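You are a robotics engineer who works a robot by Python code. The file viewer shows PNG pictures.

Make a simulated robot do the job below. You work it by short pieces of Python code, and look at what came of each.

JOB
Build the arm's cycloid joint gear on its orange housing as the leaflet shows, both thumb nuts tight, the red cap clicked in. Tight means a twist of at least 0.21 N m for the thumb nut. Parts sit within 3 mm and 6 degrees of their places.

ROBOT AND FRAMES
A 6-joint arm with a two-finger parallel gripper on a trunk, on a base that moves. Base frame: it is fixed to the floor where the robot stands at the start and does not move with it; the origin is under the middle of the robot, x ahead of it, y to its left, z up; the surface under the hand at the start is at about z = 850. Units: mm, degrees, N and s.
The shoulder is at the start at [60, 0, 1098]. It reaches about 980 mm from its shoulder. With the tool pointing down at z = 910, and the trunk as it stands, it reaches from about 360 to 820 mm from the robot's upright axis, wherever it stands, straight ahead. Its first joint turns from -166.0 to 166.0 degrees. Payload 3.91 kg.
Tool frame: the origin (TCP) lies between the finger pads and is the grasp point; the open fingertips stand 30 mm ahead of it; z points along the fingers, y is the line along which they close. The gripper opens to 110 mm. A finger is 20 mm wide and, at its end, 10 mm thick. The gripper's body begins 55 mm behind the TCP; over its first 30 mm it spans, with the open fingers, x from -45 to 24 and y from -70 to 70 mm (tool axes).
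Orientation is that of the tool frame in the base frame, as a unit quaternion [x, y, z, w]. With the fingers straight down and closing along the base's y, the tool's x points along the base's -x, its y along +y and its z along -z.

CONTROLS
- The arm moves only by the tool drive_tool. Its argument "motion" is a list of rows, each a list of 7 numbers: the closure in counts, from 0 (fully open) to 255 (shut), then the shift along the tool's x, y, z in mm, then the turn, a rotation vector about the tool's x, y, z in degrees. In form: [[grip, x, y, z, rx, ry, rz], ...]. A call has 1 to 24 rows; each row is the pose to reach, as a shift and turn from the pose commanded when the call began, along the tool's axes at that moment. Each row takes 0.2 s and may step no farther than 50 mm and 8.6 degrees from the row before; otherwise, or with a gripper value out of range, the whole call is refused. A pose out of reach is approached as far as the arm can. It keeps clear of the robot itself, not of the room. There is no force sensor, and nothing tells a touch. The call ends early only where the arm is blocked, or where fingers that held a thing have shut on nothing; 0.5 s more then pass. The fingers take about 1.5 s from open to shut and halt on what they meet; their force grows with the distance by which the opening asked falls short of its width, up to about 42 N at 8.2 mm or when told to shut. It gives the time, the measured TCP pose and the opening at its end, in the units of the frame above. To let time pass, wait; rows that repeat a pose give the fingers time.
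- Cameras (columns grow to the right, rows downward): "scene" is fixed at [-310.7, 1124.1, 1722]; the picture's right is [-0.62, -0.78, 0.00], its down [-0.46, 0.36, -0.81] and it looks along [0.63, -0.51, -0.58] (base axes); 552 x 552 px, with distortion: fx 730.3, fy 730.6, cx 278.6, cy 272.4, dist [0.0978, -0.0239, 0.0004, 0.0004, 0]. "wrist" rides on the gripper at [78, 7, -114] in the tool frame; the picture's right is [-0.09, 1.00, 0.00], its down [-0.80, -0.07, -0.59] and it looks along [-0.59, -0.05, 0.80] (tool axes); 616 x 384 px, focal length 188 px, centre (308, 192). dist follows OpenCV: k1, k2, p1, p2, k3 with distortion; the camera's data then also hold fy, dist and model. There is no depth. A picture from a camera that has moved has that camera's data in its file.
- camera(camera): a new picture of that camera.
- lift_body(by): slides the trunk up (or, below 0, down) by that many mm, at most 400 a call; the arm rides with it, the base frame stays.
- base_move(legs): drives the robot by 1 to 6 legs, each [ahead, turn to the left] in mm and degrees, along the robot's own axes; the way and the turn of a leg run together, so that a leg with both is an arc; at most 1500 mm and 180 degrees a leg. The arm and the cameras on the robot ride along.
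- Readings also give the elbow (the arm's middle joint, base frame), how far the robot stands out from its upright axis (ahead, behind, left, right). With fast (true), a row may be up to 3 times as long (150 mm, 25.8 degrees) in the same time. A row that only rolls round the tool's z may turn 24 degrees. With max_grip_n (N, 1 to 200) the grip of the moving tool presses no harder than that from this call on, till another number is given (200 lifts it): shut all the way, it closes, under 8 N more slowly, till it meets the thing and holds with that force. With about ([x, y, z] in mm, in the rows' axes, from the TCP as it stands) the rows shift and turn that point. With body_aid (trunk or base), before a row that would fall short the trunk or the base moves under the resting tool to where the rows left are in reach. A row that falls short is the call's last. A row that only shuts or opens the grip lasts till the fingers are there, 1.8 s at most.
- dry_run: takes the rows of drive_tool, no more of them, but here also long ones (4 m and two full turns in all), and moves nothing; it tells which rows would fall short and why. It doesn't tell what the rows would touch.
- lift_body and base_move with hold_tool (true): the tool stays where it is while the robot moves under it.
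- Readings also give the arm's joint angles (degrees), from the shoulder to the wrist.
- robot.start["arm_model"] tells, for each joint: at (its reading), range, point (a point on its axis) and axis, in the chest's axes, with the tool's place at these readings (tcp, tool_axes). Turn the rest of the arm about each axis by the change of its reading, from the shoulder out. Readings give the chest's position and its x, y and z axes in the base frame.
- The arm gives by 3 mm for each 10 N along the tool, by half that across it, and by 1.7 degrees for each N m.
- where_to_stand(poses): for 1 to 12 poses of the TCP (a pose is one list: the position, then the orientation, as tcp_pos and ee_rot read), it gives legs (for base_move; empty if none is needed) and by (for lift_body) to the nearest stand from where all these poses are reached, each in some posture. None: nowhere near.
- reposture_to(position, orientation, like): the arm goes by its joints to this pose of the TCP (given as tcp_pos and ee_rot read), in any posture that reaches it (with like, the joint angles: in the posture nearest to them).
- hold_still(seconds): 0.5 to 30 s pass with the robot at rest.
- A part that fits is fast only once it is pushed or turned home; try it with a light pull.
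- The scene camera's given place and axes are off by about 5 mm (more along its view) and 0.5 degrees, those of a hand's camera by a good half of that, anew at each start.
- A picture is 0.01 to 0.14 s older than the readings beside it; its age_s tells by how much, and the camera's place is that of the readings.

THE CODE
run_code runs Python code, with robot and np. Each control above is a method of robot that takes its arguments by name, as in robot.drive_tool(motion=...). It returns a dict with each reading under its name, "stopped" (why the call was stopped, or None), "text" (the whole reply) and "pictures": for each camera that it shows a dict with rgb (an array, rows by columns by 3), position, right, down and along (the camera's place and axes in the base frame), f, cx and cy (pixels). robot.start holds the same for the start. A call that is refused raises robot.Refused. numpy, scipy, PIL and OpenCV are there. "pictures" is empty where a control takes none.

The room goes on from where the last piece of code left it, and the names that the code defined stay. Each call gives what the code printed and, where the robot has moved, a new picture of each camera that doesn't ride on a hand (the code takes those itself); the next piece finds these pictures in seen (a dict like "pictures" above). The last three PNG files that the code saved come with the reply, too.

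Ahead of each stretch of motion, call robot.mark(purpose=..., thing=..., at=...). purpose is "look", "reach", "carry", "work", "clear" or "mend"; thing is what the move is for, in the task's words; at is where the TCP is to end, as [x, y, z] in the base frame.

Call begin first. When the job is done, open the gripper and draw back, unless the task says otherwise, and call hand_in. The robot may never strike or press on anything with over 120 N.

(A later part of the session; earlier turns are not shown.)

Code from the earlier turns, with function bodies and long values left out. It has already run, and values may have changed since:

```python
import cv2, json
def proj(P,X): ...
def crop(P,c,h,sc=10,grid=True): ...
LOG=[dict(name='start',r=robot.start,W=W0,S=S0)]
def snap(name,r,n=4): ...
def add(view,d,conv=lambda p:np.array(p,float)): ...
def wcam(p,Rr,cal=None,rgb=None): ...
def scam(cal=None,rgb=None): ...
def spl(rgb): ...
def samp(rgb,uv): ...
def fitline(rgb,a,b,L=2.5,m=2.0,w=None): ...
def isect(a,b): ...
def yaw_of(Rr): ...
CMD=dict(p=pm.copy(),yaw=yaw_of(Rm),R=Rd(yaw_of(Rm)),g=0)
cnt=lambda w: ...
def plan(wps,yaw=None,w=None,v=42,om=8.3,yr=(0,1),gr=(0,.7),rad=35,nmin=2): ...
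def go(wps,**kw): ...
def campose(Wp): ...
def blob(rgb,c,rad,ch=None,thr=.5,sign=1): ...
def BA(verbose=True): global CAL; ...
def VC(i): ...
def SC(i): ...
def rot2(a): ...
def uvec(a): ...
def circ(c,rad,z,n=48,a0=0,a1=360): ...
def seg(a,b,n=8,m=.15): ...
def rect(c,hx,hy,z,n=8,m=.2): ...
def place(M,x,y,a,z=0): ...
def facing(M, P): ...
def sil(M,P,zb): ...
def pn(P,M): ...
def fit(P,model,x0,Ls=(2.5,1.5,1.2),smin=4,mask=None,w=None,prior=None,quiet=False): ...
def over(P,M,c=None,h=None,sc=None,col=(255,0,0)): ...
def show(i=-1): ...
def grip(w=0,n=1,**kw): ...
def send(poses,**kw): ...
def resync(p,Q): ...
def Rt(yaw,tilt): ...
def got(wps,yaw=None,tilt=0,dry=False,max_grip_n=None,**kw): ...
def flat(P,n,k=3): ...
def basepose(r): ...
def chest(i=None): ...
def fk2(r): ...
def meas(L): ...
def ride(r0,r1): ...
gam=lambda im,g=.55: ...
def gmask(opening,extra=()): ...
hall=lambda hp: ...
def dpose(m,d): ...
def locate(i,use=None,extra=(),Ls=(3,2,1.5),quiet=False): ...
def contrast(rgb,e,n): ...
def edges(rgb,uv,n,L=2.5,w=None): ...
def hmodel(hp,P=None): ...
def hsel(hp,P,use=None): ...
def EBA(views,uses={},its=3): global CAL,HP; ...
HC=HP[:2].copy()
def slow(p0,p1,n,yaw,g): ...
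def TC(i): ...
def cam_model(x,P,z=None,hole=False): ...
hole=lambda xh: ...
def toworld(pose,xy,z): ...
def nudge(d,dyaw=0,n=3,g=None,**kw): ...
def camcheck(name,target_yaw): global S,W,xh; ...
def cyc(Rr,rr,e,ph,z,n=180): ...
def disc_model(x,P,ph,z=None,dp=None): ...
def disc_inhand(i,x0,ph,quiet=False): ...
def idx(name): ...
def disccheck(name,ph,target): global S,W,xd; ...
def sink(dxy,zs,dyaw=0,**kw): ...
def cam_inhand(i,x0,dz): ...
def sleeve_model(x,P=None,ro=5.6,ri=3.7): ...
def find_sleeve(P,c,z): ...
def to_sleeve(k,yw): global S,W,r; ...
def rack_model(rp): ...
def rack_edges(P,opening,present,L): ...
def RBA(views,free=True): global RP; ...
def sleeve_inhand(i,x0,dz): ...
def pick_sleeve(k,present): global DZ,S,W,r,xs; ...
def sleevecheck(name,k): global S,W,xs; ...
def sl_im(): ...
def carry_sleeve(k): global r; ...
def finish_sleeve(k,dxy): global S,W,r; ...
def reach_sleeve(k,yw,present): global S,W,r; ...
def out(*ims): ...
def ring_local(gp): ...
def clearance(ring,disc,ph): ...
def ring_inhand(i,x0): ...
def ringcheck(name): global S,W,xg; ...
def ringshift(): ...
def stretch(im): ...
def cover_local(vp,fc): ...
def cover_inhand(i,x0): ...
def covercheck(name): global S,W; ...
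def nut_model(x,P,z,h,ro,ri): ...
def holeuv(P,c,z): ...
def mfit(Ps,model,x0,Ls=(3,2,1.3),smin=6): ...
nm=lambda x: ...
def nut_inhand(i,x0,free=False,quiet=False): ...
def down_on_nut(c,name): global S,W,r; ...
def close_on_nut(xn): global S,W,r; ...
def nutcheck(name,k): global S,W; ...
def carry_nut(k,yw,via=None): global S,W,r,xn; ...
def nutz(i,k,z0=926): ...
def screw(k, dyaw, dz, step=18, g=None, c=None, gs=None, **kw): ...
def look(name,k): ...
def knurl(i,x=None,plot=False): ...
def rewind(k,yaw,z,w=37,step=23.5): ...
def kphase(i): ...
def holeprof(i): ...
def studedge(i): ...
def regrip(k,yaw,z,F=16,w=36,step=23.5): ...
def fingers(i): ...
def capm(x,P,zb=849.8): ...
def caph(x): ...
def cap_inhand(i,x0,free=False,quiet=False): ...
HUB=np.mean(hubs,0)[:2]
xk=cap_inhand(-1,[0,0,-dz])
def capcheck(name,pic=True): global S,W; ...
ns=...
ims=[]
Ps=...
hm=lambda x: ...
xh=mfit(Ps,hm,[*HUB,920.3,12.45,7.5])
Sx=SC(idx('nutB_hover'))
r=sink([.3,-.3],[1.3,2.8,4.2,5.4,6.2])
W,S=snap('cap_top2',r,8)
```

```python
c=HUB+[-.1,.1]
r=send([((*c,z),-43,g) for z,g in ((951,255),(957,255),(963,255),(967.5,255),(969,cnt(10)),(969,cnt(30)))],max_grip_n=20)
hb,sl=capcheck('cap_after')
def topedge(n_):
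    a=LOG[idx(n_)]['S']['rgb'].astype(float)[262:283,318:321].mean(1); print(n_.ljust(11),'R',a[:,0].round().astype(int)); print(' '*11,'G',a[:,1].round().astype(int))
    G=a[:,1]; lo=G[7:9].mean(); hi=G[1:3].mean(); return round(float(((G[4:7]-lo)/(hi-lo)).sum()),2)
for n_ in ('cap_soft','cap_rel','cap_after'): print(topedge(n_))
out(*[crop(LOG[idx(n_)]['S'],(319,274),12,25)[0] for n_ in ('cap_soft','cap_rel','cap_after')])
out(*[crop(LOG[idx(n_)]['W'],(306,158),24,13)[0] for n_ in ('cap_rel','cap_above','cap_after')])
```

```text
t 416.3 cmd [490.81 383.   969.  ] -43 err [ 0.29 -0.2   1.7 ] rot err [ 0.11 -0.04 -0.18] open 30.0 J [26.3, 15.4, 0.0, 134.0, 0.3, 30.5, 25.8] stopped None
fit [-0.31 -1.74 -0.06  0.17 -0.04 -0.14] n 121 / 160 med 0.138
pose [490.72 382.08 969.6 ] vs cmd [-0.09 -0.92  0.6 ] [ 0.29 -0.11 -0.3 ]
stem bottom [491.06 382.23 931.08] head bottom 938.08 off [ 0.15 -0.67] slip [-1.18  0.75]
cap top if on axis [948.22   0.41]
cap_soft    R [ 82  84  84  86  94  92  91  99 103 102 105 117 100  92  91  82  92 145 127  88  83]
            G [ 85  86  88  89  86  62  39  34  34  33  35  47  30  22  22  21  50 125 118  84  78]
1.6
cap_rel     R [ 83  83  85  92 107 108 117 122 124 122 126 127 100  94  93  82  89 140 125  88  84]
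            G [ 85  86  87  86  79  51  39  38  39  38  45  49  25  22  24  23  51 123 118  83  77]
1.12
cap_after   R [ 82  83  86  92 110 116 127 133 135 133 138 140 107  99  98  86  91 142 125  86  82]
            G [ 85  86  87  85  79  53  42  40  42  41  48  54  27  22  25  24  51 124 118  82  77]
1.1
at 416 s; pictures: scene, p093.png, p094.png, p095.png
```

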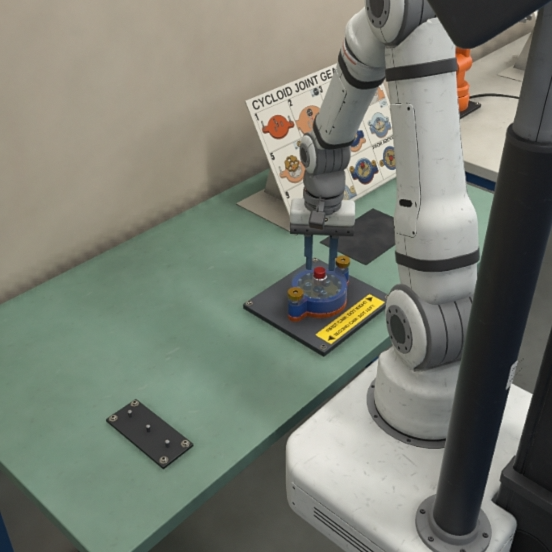

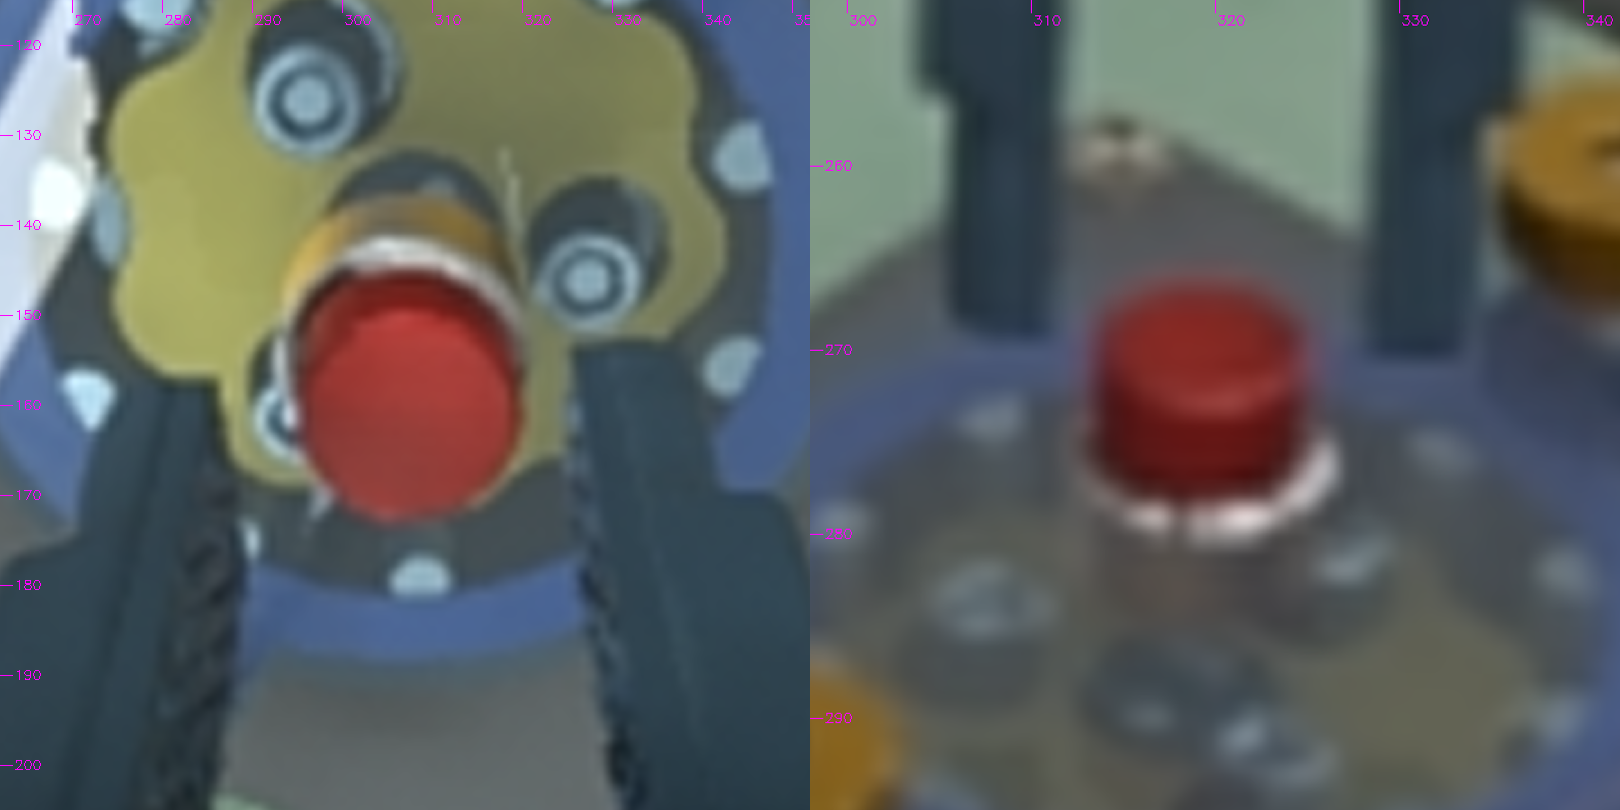

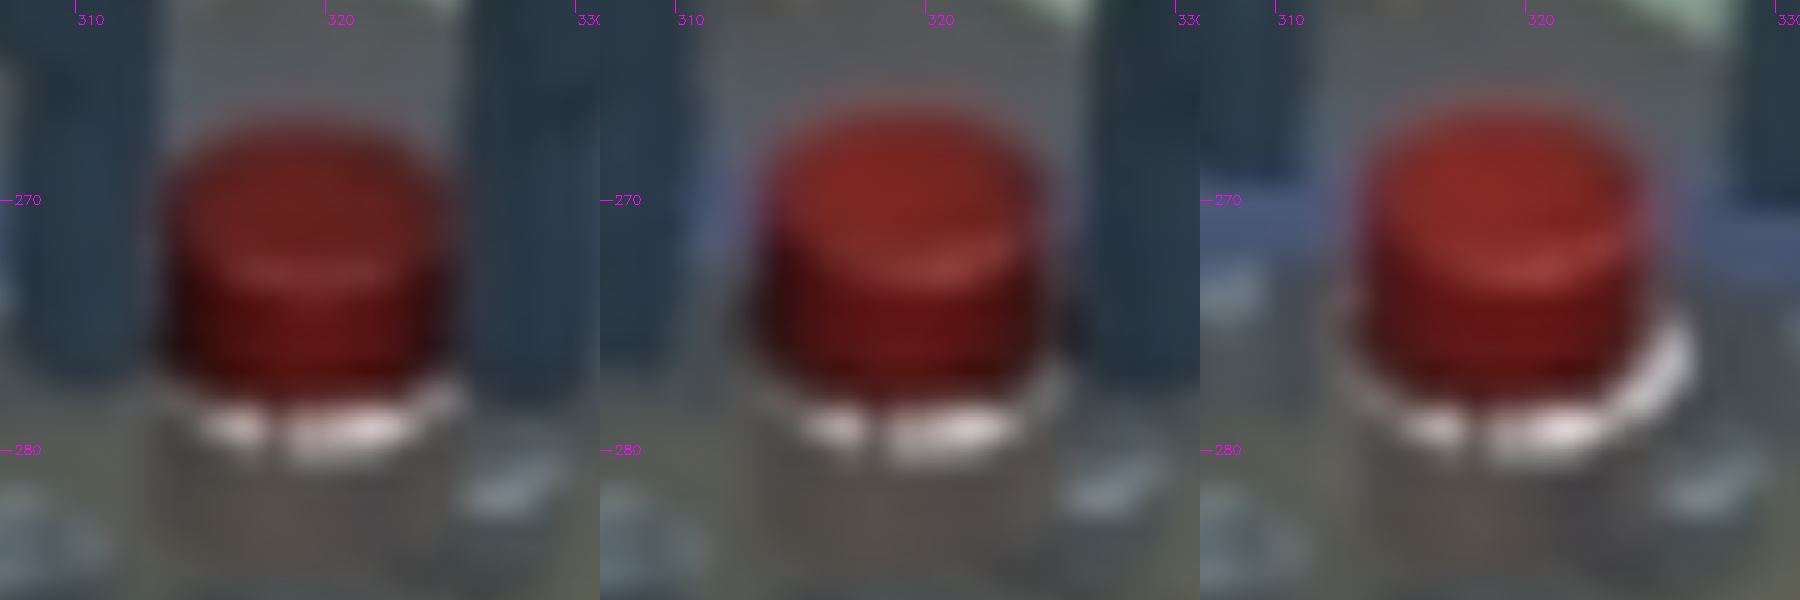

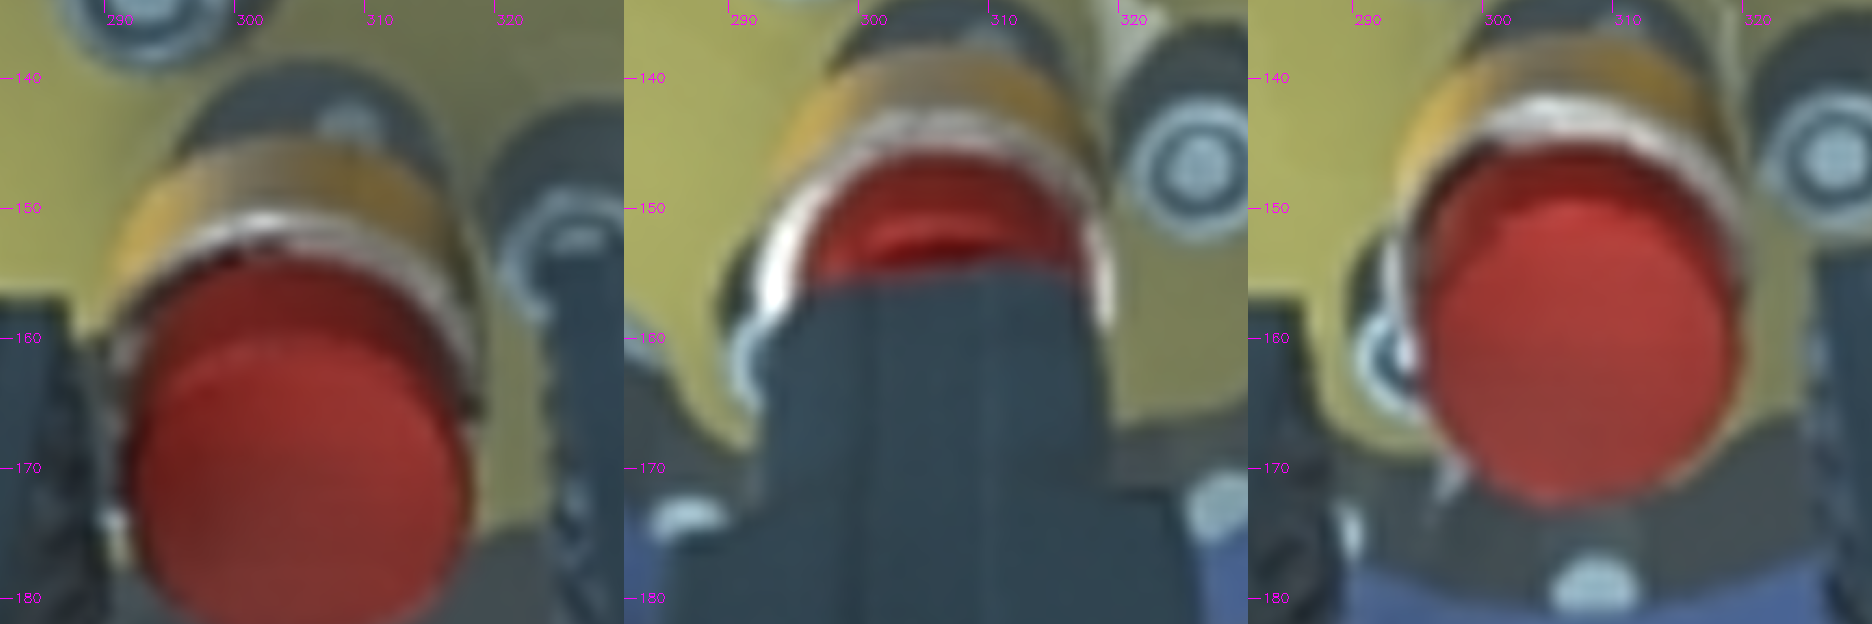

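```python
def faredge(i):
    P=TC(i); return fit(P,lambda x:circ(x,10.9,xk[2],40,-60,60),xk[:2],mask=gmask(LOG[i]['r']['opening']+1),smin=6,quiet=True)
for n_ in ('cap_grip','cap_lift','cap_over','cap_2','cap_3','cap_press1','cap_pull','cap_clear','cap_in2','cap_press2','cap_ease','cap_soft','cap_pull2','cap_in3'): print(n_,faredge(idx(n_)),meas(LOG[idx(n_)])[0])
for i,L in enumerate(LOG):
    if L.get('cmd') and L['cmd'][0][2]<881.5 and L['cmd'][0][2]>800: print(L['name'],round(L['cmd'][0][2],1),round(meas(L)[0][2],1),end='; ')
print()
robot.mark(purpose='work',thing='red cap',at=[*HUB,957])
c=HUB+[-.05,.25]
r=send(slow(CMD['p'],(*c,956.2),4,-43,cnt(27))+[((*c,956.2),-43,255)],max_grip_n=3)
hb,sl=capcheck('cap_g2'); print(topedge('cap_g2'))
```

```text
cap_grip [0.06 0.11] [831.17 720.45 888.64]
cap_lift [-0.03  0.03] [830.58 721.37 895.8 ]
cap_over [ 0.08 -0.04] [488.95 382.99 962.87]
cap_2 [ 0.08 -0.03] [490.86 384.1  958.97]
cap_3 [-0.07  0.04] [490.46 382.93 954.75]
cap_press1 [-0.1   0.08] [490.07 384.28 952.25]
cap_pull [-0.07  0.06] [489.91 384.   955.93]
cap_clear [0.06 0.1 ] [491.03 384.63 968.32]
cap_in2 [-0.08  0.  ] [490.38 383.73 953.05]
cap_press2 [-0.08  0.11] [490.77 383.83 952.03]
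cap_ease [0.02 0.03] [490.56 384.06 951.86]
cap_soft [-0.01  0.2 ] [490.71 384.05 951.9 ]
cap_pull2 [-0.03  0.18] [490.06 384.76 955.88]
cap_in3 [-0.19  0.15] [490.81 384.75 953.97]
cam2down 881.4 880.9; cam2grip 881.4 881.2; cam2down2 880.2 881.6; a 879.7 880.1; b 879.7 880.9; silver_grip 880.3 880.2; camB_grip 879.9 880.6; brass_grip 880.5 881.0; 
t 418.7 cmd [490.86 383.15 956.2 ] -43 err [-1.06 -1.65  0.1 ] rot err [ 0.21 -0.08 -0.18] open 21.2 J [26.4, 17.3, 0.0, 134.4, 0.4, 28.3, 25.6] stopped None
fit [ 0.27 -1.02  0.5   0.11 -0.05 -0.12] n 116 / 160 med 0.101
pose [491.01 381.88 956.53] vs cmd [ 0.15 -1.27  0.33] [ 0.28 -0.1  -0.31]
stem bottom [491.34 382.02 918.01] head bottom 925.01 off [ 0.44 -0.87] slip [-2.43 -0.39]
cap top if on axis [932.82  -0.11]
cap_g2      R [ 83  84  85  91 103 100 107 113 113 110 111 108  93  91  88  77  87 142 124  86  82]
            G [ 85  86  87  87  80  49  36  35  35  35  41  40  24  21  21  21  52 127 118  81  77]
1.17
at 419 s; pictures: scene, p096.png
```

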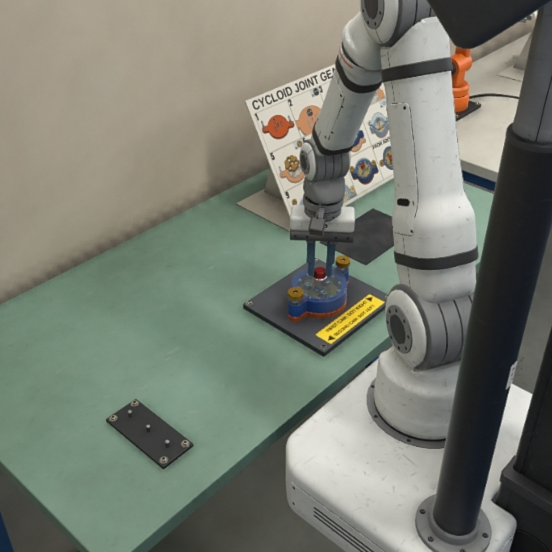

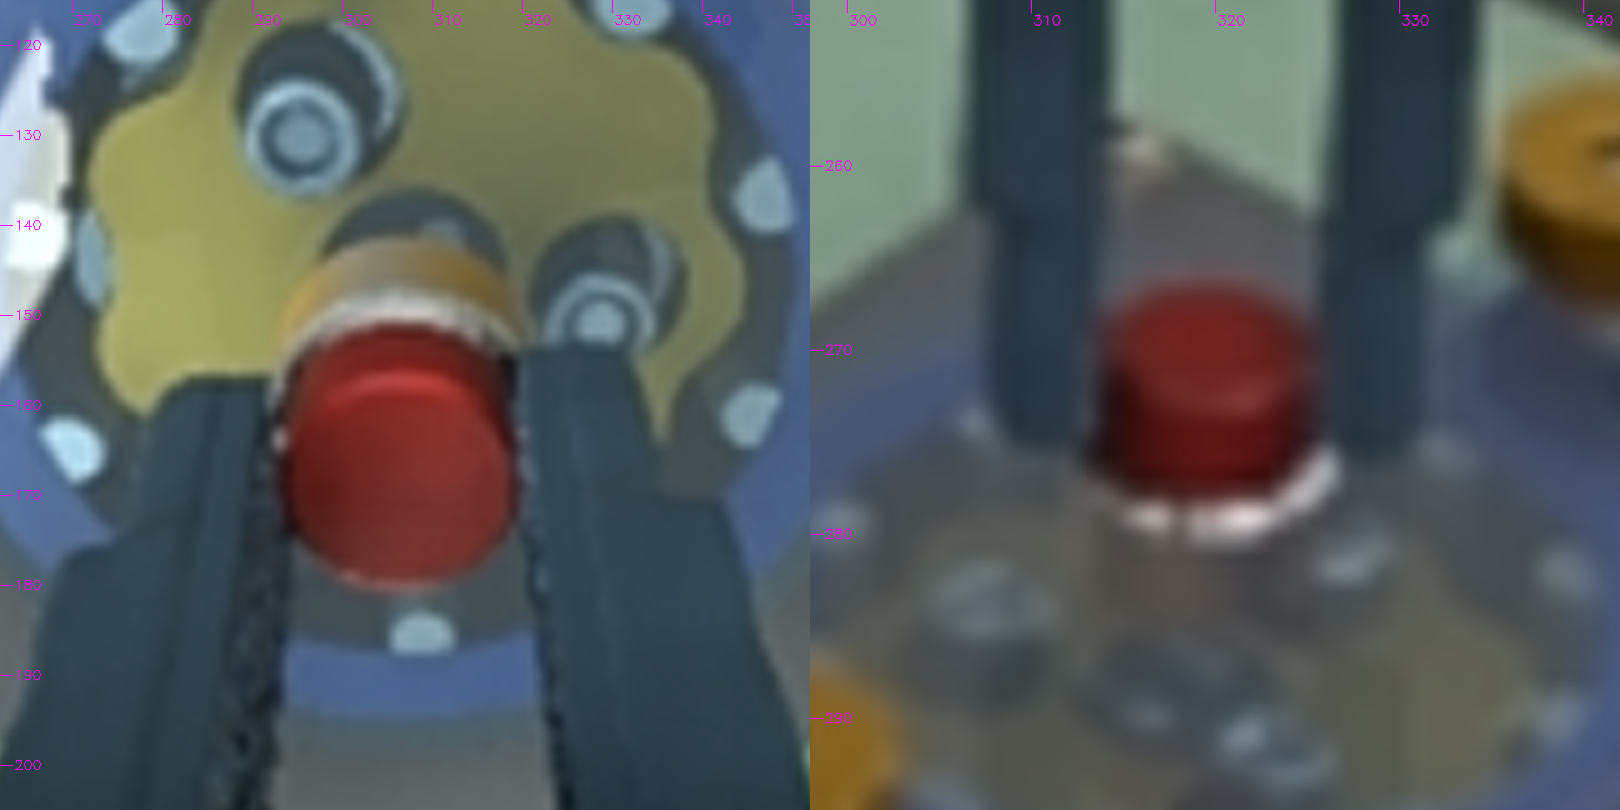

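```python
f0=faredge(-1)
r=sink([-.1,.2],[-.6,-1.3,-2,-2.6,-3.0]); hb,sl=capcheck('cap_pull3'); show(); print(topedge('cap_pull3'),f0,faredge(-1))
out(*[crop(LOG[idx(n_)]['S'],(319,274),12,25)[0] for n_ in ('cap_after','cap_g2','cap_pull3')])
out(*[crop(LOG[idx(n_)]['W'],(306,162),24,13)[0] for n_ in ('cap_after','cap_g2','cap_pull3')])
```

```text
t 420.0 cmd [490.76 383.35 959.2 ] -43 err [-1.36  0.45  0.  ] rot err [ 0.02 -0.26 -0.07] open 21.5 J [26.2, 16.6, 0.0, 134.5, 0.2, 28.7, 26.0] stopped None
fit [ 0.44 -1.87  0.53  0.21 -0.01 -0.07] n 123 / 160 med 0.112
pose [490.39 382.62 960.23] vs cmd [-0.36 -0.72  1.03] [ 0.26 -0.22 -0.21]
stem bottom [490.8  382.76 921.71] head bottom 928.71 off [-0.1  -0.14] slip [-2.29 -0.36]
cap top if on axis [935.27  -0.34]
tcp [-1.36  0.45  0.  ] cam [-1.28  1.59 -0.15] fk [0.05 1.41 1.57]
cap_pull3   R [ 83  87  96  98 101 108 110 108 109 114 114 100  97  96  88  54  64 133 124  88  83]
            G [ 84  84  80  58  40  36  35  34  35  40  41  27  23  25  26  11  42 123 118  82  76]
0.13 [-2.38 -0.24] [-2.25 -0.34]
at 420 s; pictures: scene, p097.png, p098.png, p099.png
```

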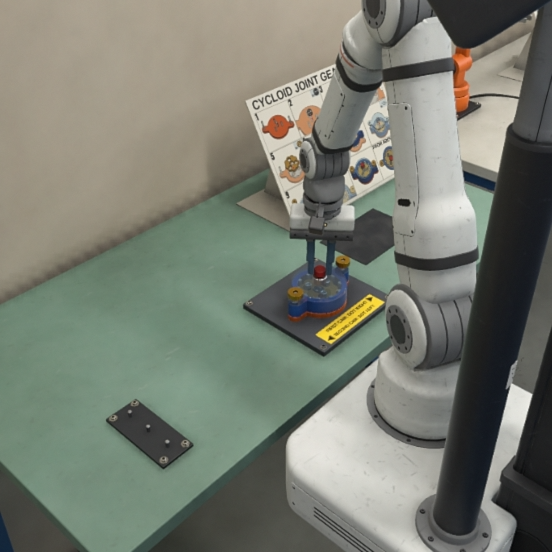

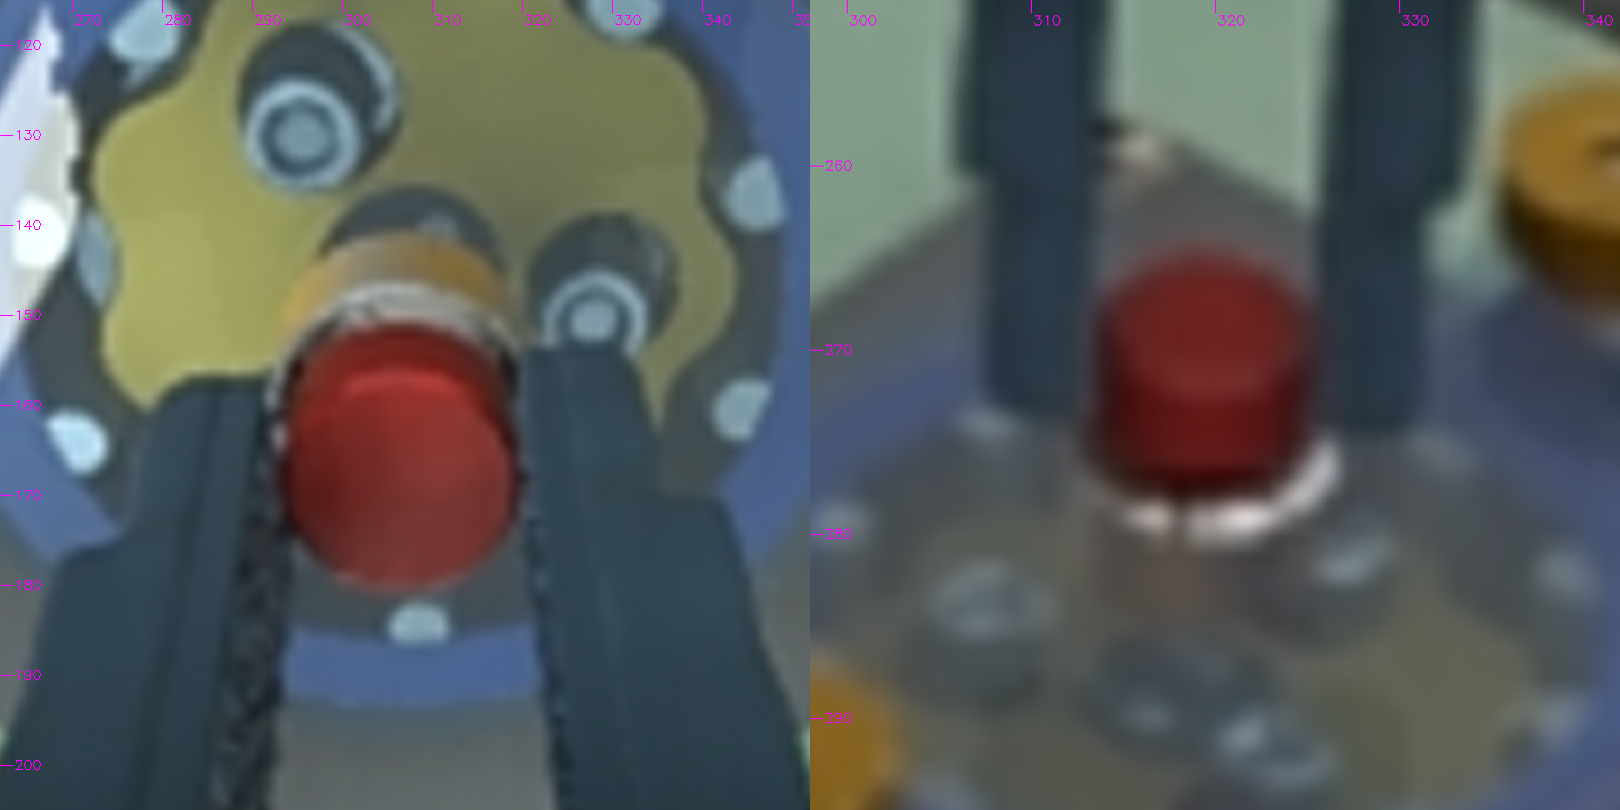

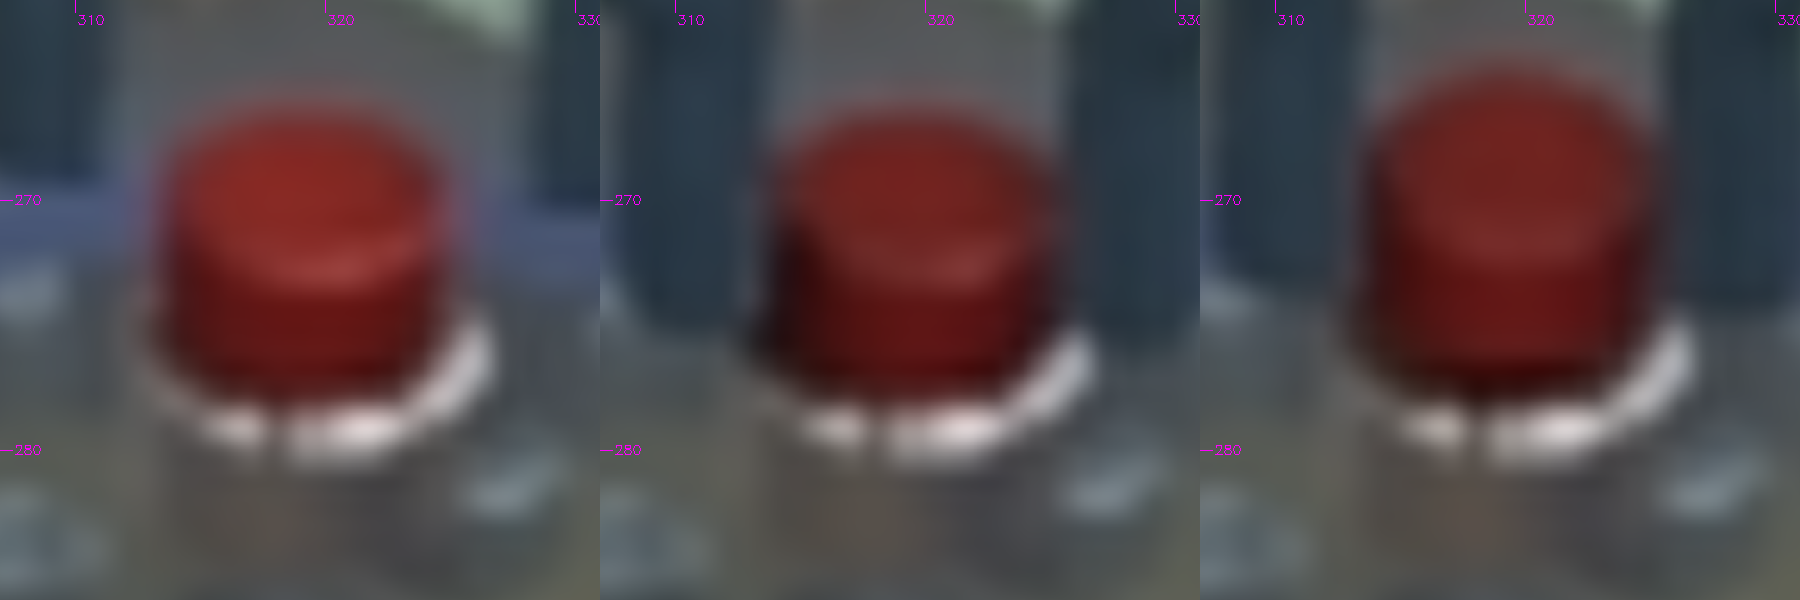

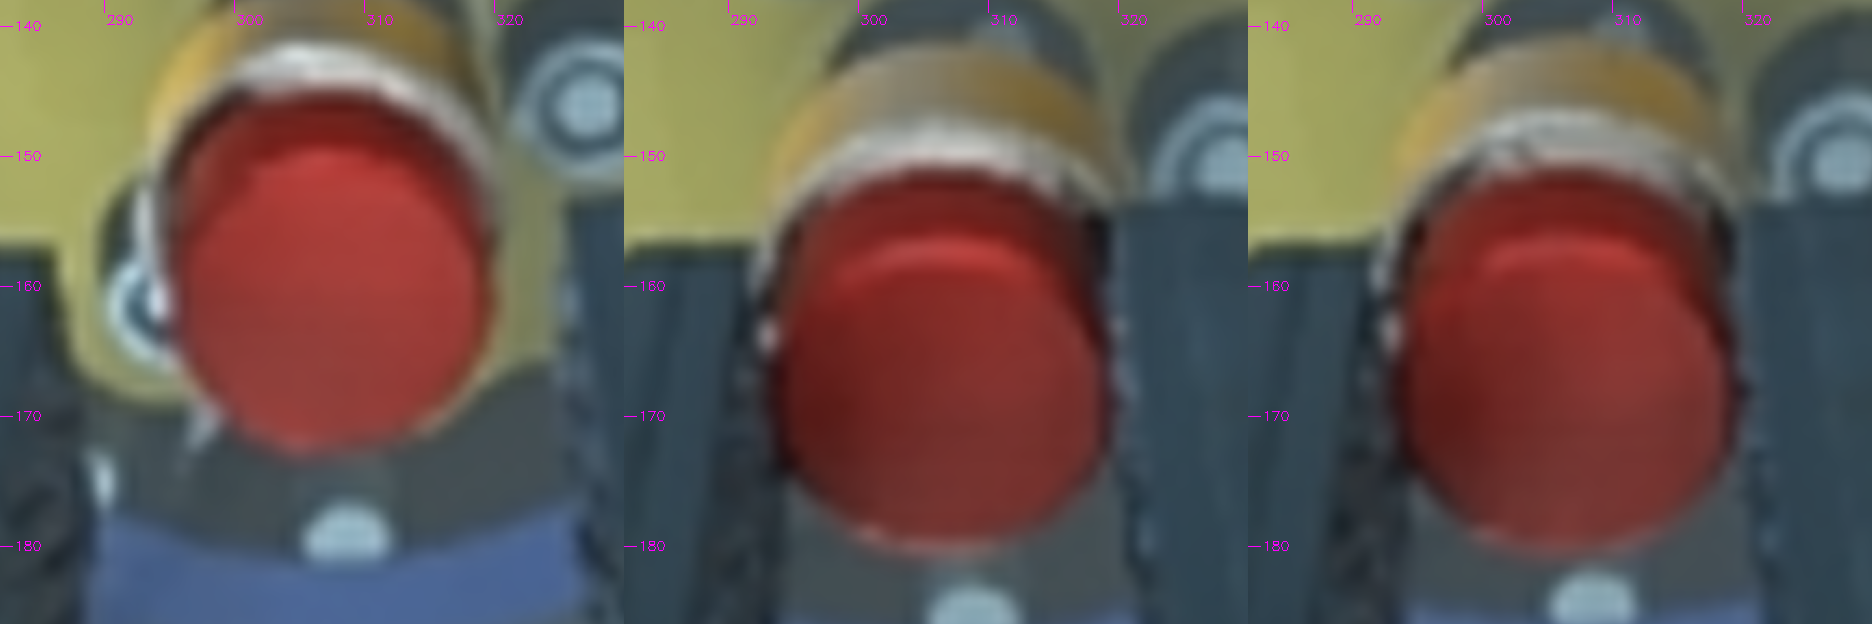

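```python
robot.mark(purpose='work',thing='red cap',at=[*HUB,990])
xk0=xk.copy(); xk=np.array([-.35,-.1,-22.9])
r=sink([0,0],[-1,-6,-14,-22,-28,-31],max_grip_n=10); hb,sl=capcheck('cap_clear2'); show()
xk=cap_inhand(-1,xk); print(xk, cap_inhand(-1,xk,True))
out(crop(S,(320,264),22,18)[0],crop(W,(306,150),40,10)[0])
```

```text
t 421.5 cmd [490.76 383.35 990.2 ] -43 err [0.74 0.25 0.2 ] rot err [ 0.02 -0.26 -0.07] open 21.4 J [26.0, 12.7, 0.0, 133.3, 0.2, 33.8, 26.2] stopped None
fit [-0.01 -0.47 -0.23  0.05 -0.01 -0.13] n 131 / 160 med 0.135
pose [491.14 384.06 989.65] vs cmd [ 0.38  0.71 -0.55] [ 0.08 -0.21 -0.28]
stem bottom [490.97 384.28 948.54] head bottom 955.54 off [0.06 1.38] slip [-0.4   0.12]
cap top if on axis [964.37   1.01]
tcp [0.74 0.25 0.2 ] cam [-0.78  0.51 -1.3 ] fk [0.97 2.67 0.07]
fit [-0.75  0.02] n 51 / 80 med 0.131
fit [ -0.07  -0.03 -24.18] n 51 / 80 med 0.113
[ -0.75   0.02 -22.9 ] [ -0.07  -0.03 -24.18]
at 422 s; pictures: scene, p100.png, p101.png
```

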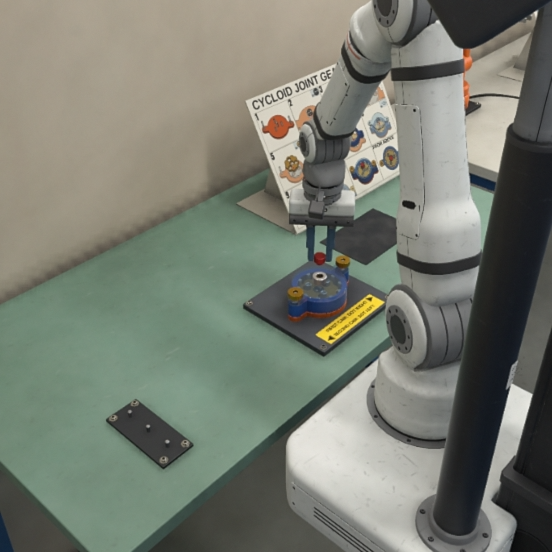

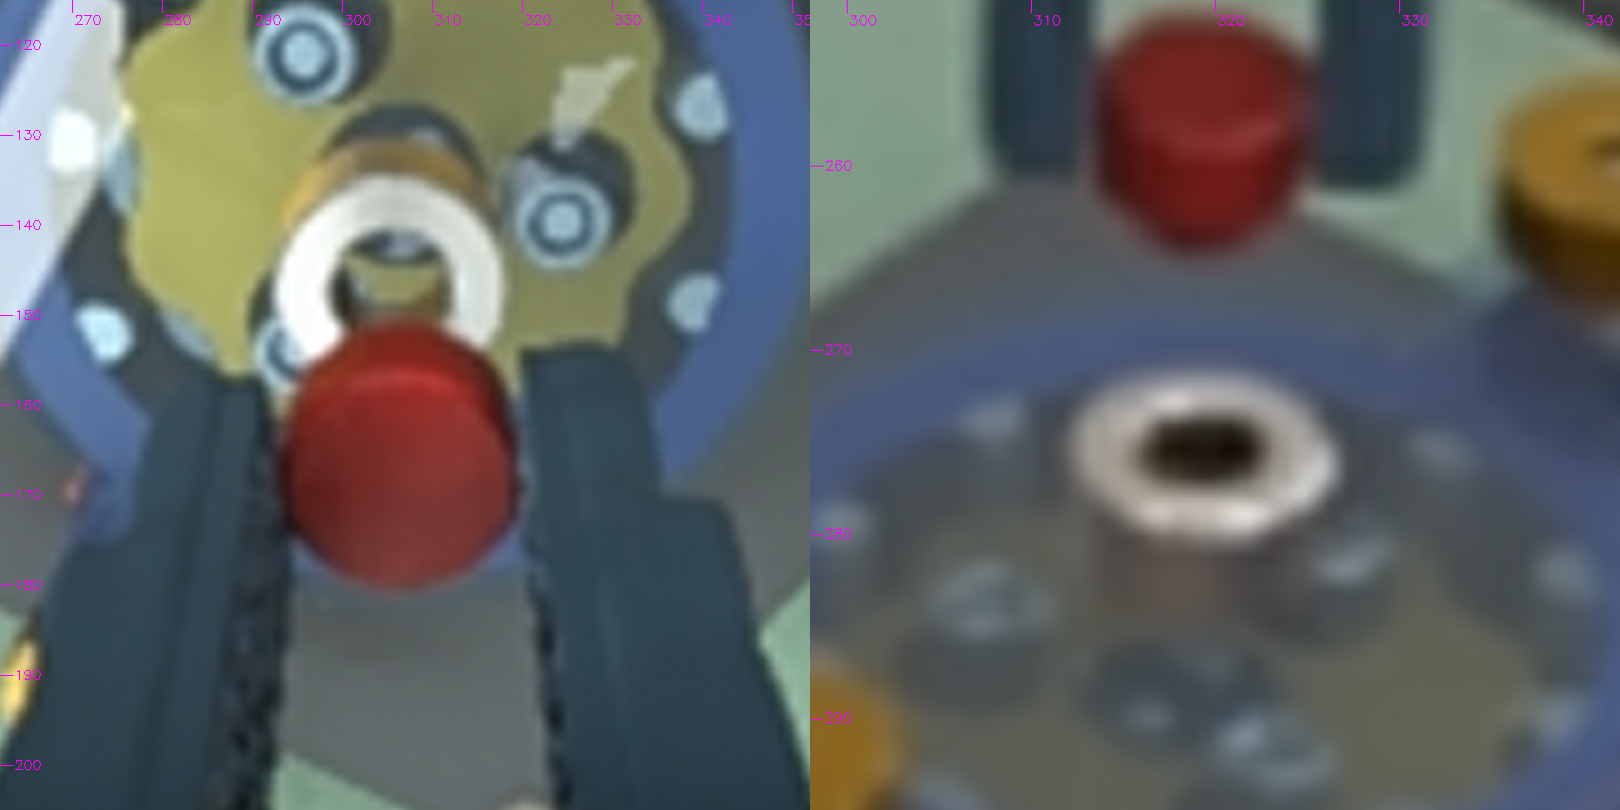

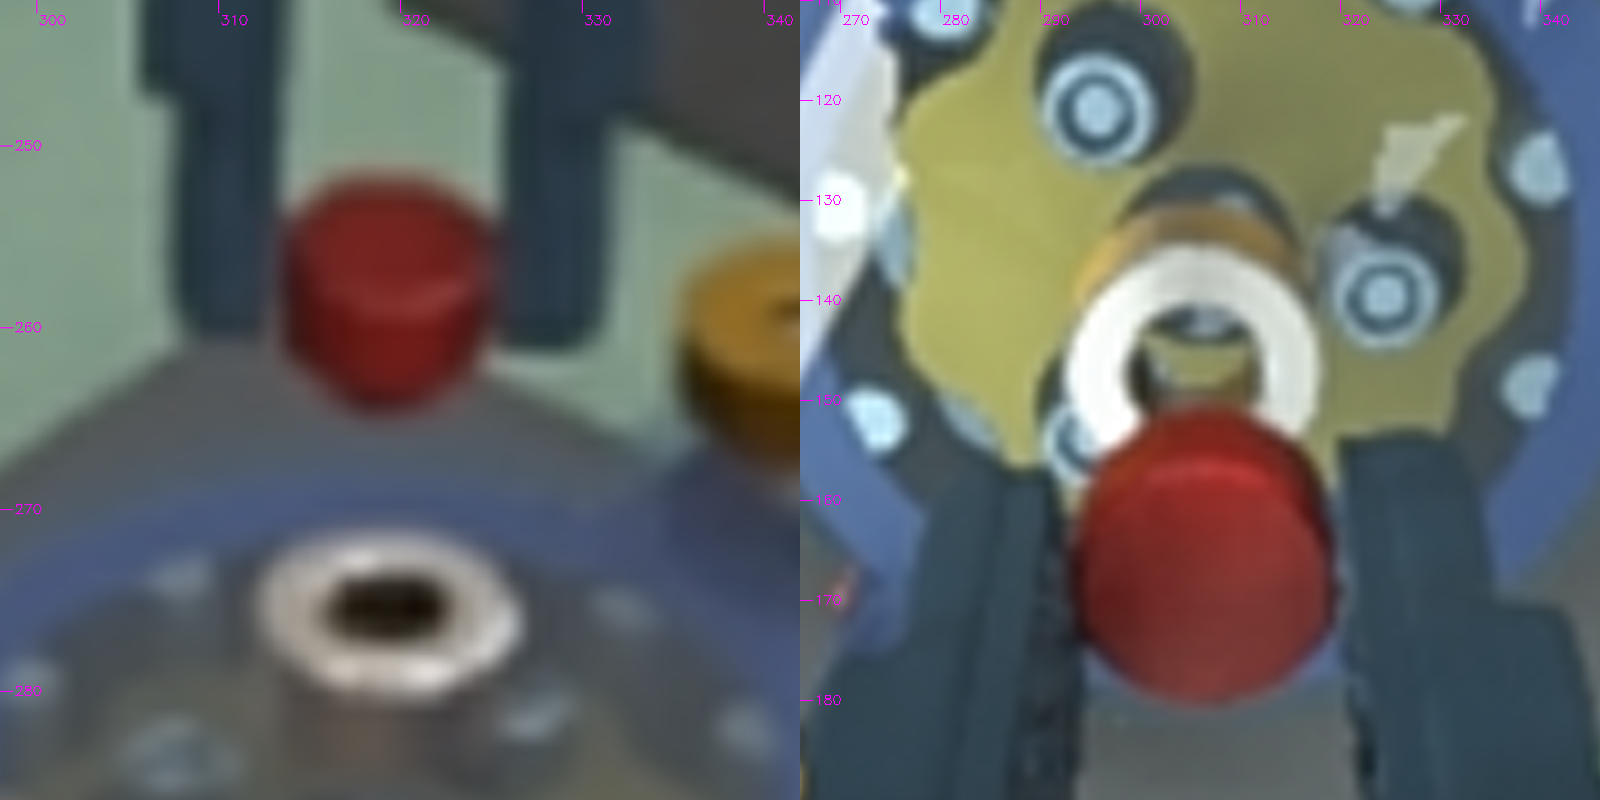

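```python
robot.mark(purpose='work',thing='red cap',at=[*HUB,954.5])
t=HUB-rot2(-43)@xk[:2]+[0,.25]
r=send(slow(CMD['p'],(*t,966),5,-43,255)[:-1]+[((*t,z),-43,255) for z in (965.3,963,961.2,959.9,959.2)]); hb,sl=capcheck('cap_in4'); show(); print(topedge('cap_in4'))
```

```text
t 423.5 cmd [491.45 382.62 959.2 ] -43 err [0.45 0.88 1.2 ] rot err [ 0.02 -0.26 -0.07] open 21.4 J [26.2, 16.7, 0.0, 134.4, 0.2, 28.9, 26.0] stopped None
fit [ 0.03 -1.57  0.53  0.32 -0.06 -0.14] n 120 / 160 med 0.128
pose [491.28 382.22 960.54] vs cmd [-0.17 -0.4   1.34] [ 0.4  -0.18 -0.26]
stem bottom [490.87 383.04 919.44] head bottom 926.44 off [-0.03  0.14] slip [0.07 0.04]
cap top if on axis [937.47   0.05]
tcp [0.45 0.88 1.2 ] cam [-0.5   0.46 -0.13] fk [-0.6   2.25  1.3 ]
cap_in4     R [ 84  90 100  99 106 113 114 115 117 125 117  97  94  90  79  52  74 137 126  89  84]
            G [ 83  82  74  49  37  36  36  35  37  46  40  24  23  24  24  16  54 128 120  82  77]
0.03
at 423 s; pictures: scene, p102.png
```

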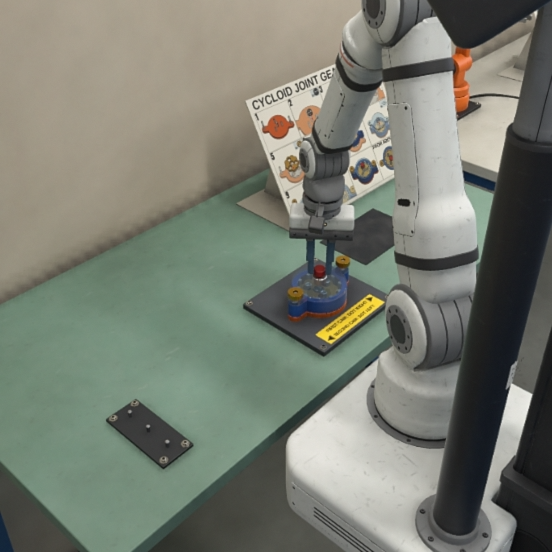

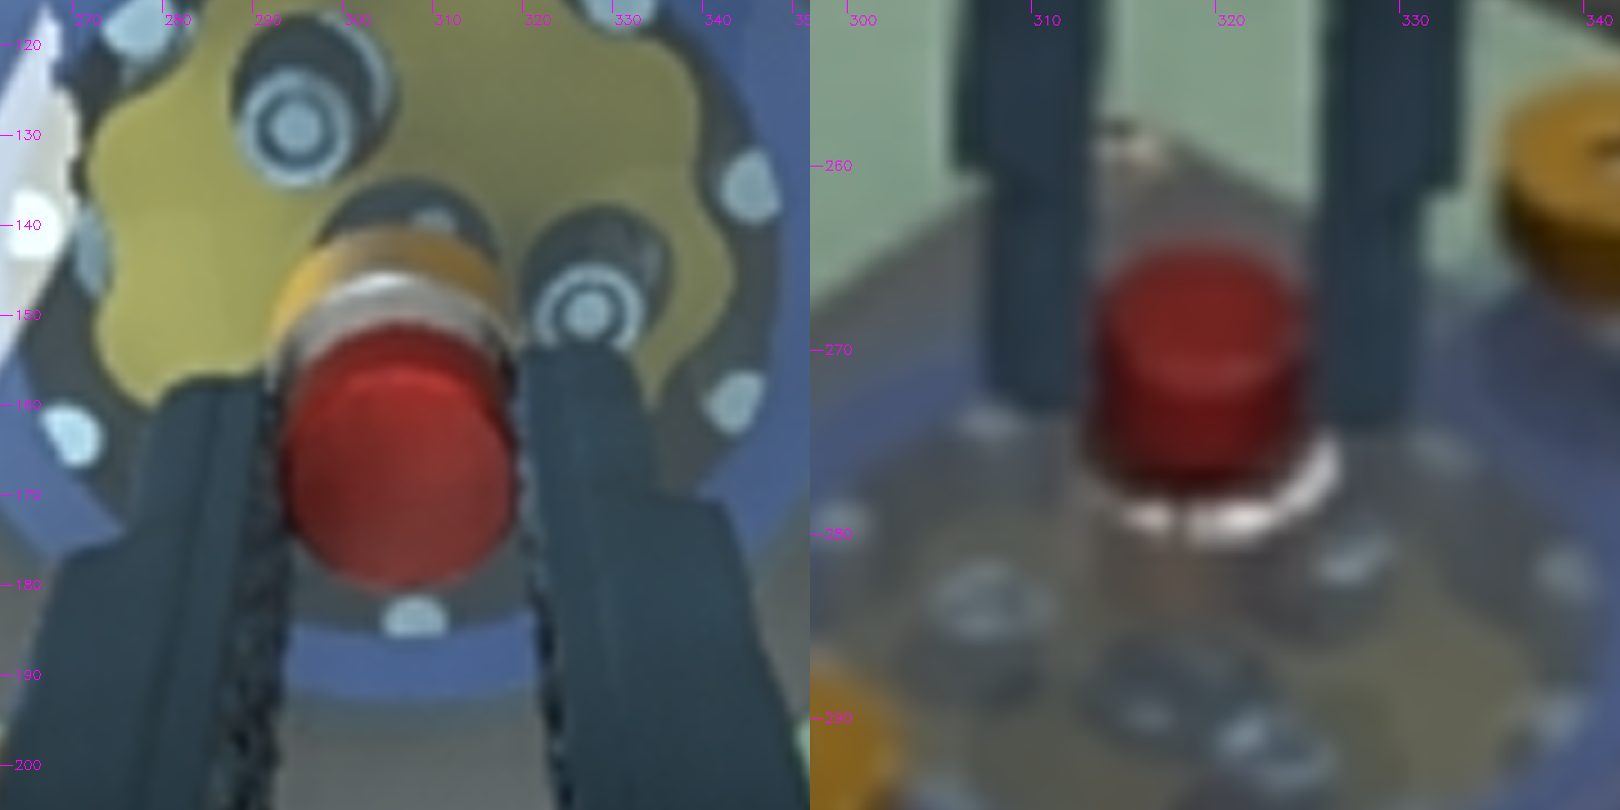

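```python
r=sink([0,0],[.4,1.4,2.6,3.8,5,6.2,7.3,8.1,8.6],max_grip_n=42); hb,sl=capcheck('cap_press4'); show(); print(topedge('cap_press4'),faredge(-2),faredge(-1))
out(*[crop(LOG[idx(n_)]['S'],(319,274),12,25)[0] for n_ in ('cap_g2','cap_press2','cap_press4')])
out(*[crop(LOG[idx(n_)]['W'],(306,162),24,13)[0] for n_ in ('cap_g2','cap_press2','cap_press4')])
```

```text
t 425.4 cmd [491.45 382.62 950.6 ] -43 err [0.35 0.78 6.1 ] rot err [ 0.15  0.06 -0.18] open 20.2 J [26.3, 17.7, 0.0, 134.2, 0.4, 28.3, 25.7] stopped None
fit [-0.14 -1.03 -0.29  0.26 -0.   -0.09] n 117 / 160 med 0.088
pose [491.24 382.03 955.39] vs cmd [-0.21 -0.59  4.79] [ 0.48  0.09 -0.26]
stem bottom [490.64 382.9  914.3 ] head bottom 921.3 off [-0.27  0.  ] slip [-0.23 -0.31]
cap top if on axis [931.95  -0.35]
tcp [0.35 0.78 6.1 ] cam [-0.77  1.27  3.79] fk [ 0.15 -0.62  5.27]
cap_press4  R [ 83  83  83  86  95  93  93 100 105 104 107 117 112  95  90  79  90 145 125  86  82]
            G [ 85  86  87  88  85  61  39  34  35  33  35  43  38  23  22  20  51 126 118  82  77]
1.59 [-0.87  0.07] [-1.06 -0.26]
at 425 s; pictures: scene, p103.png, p104.png, p105.png
```

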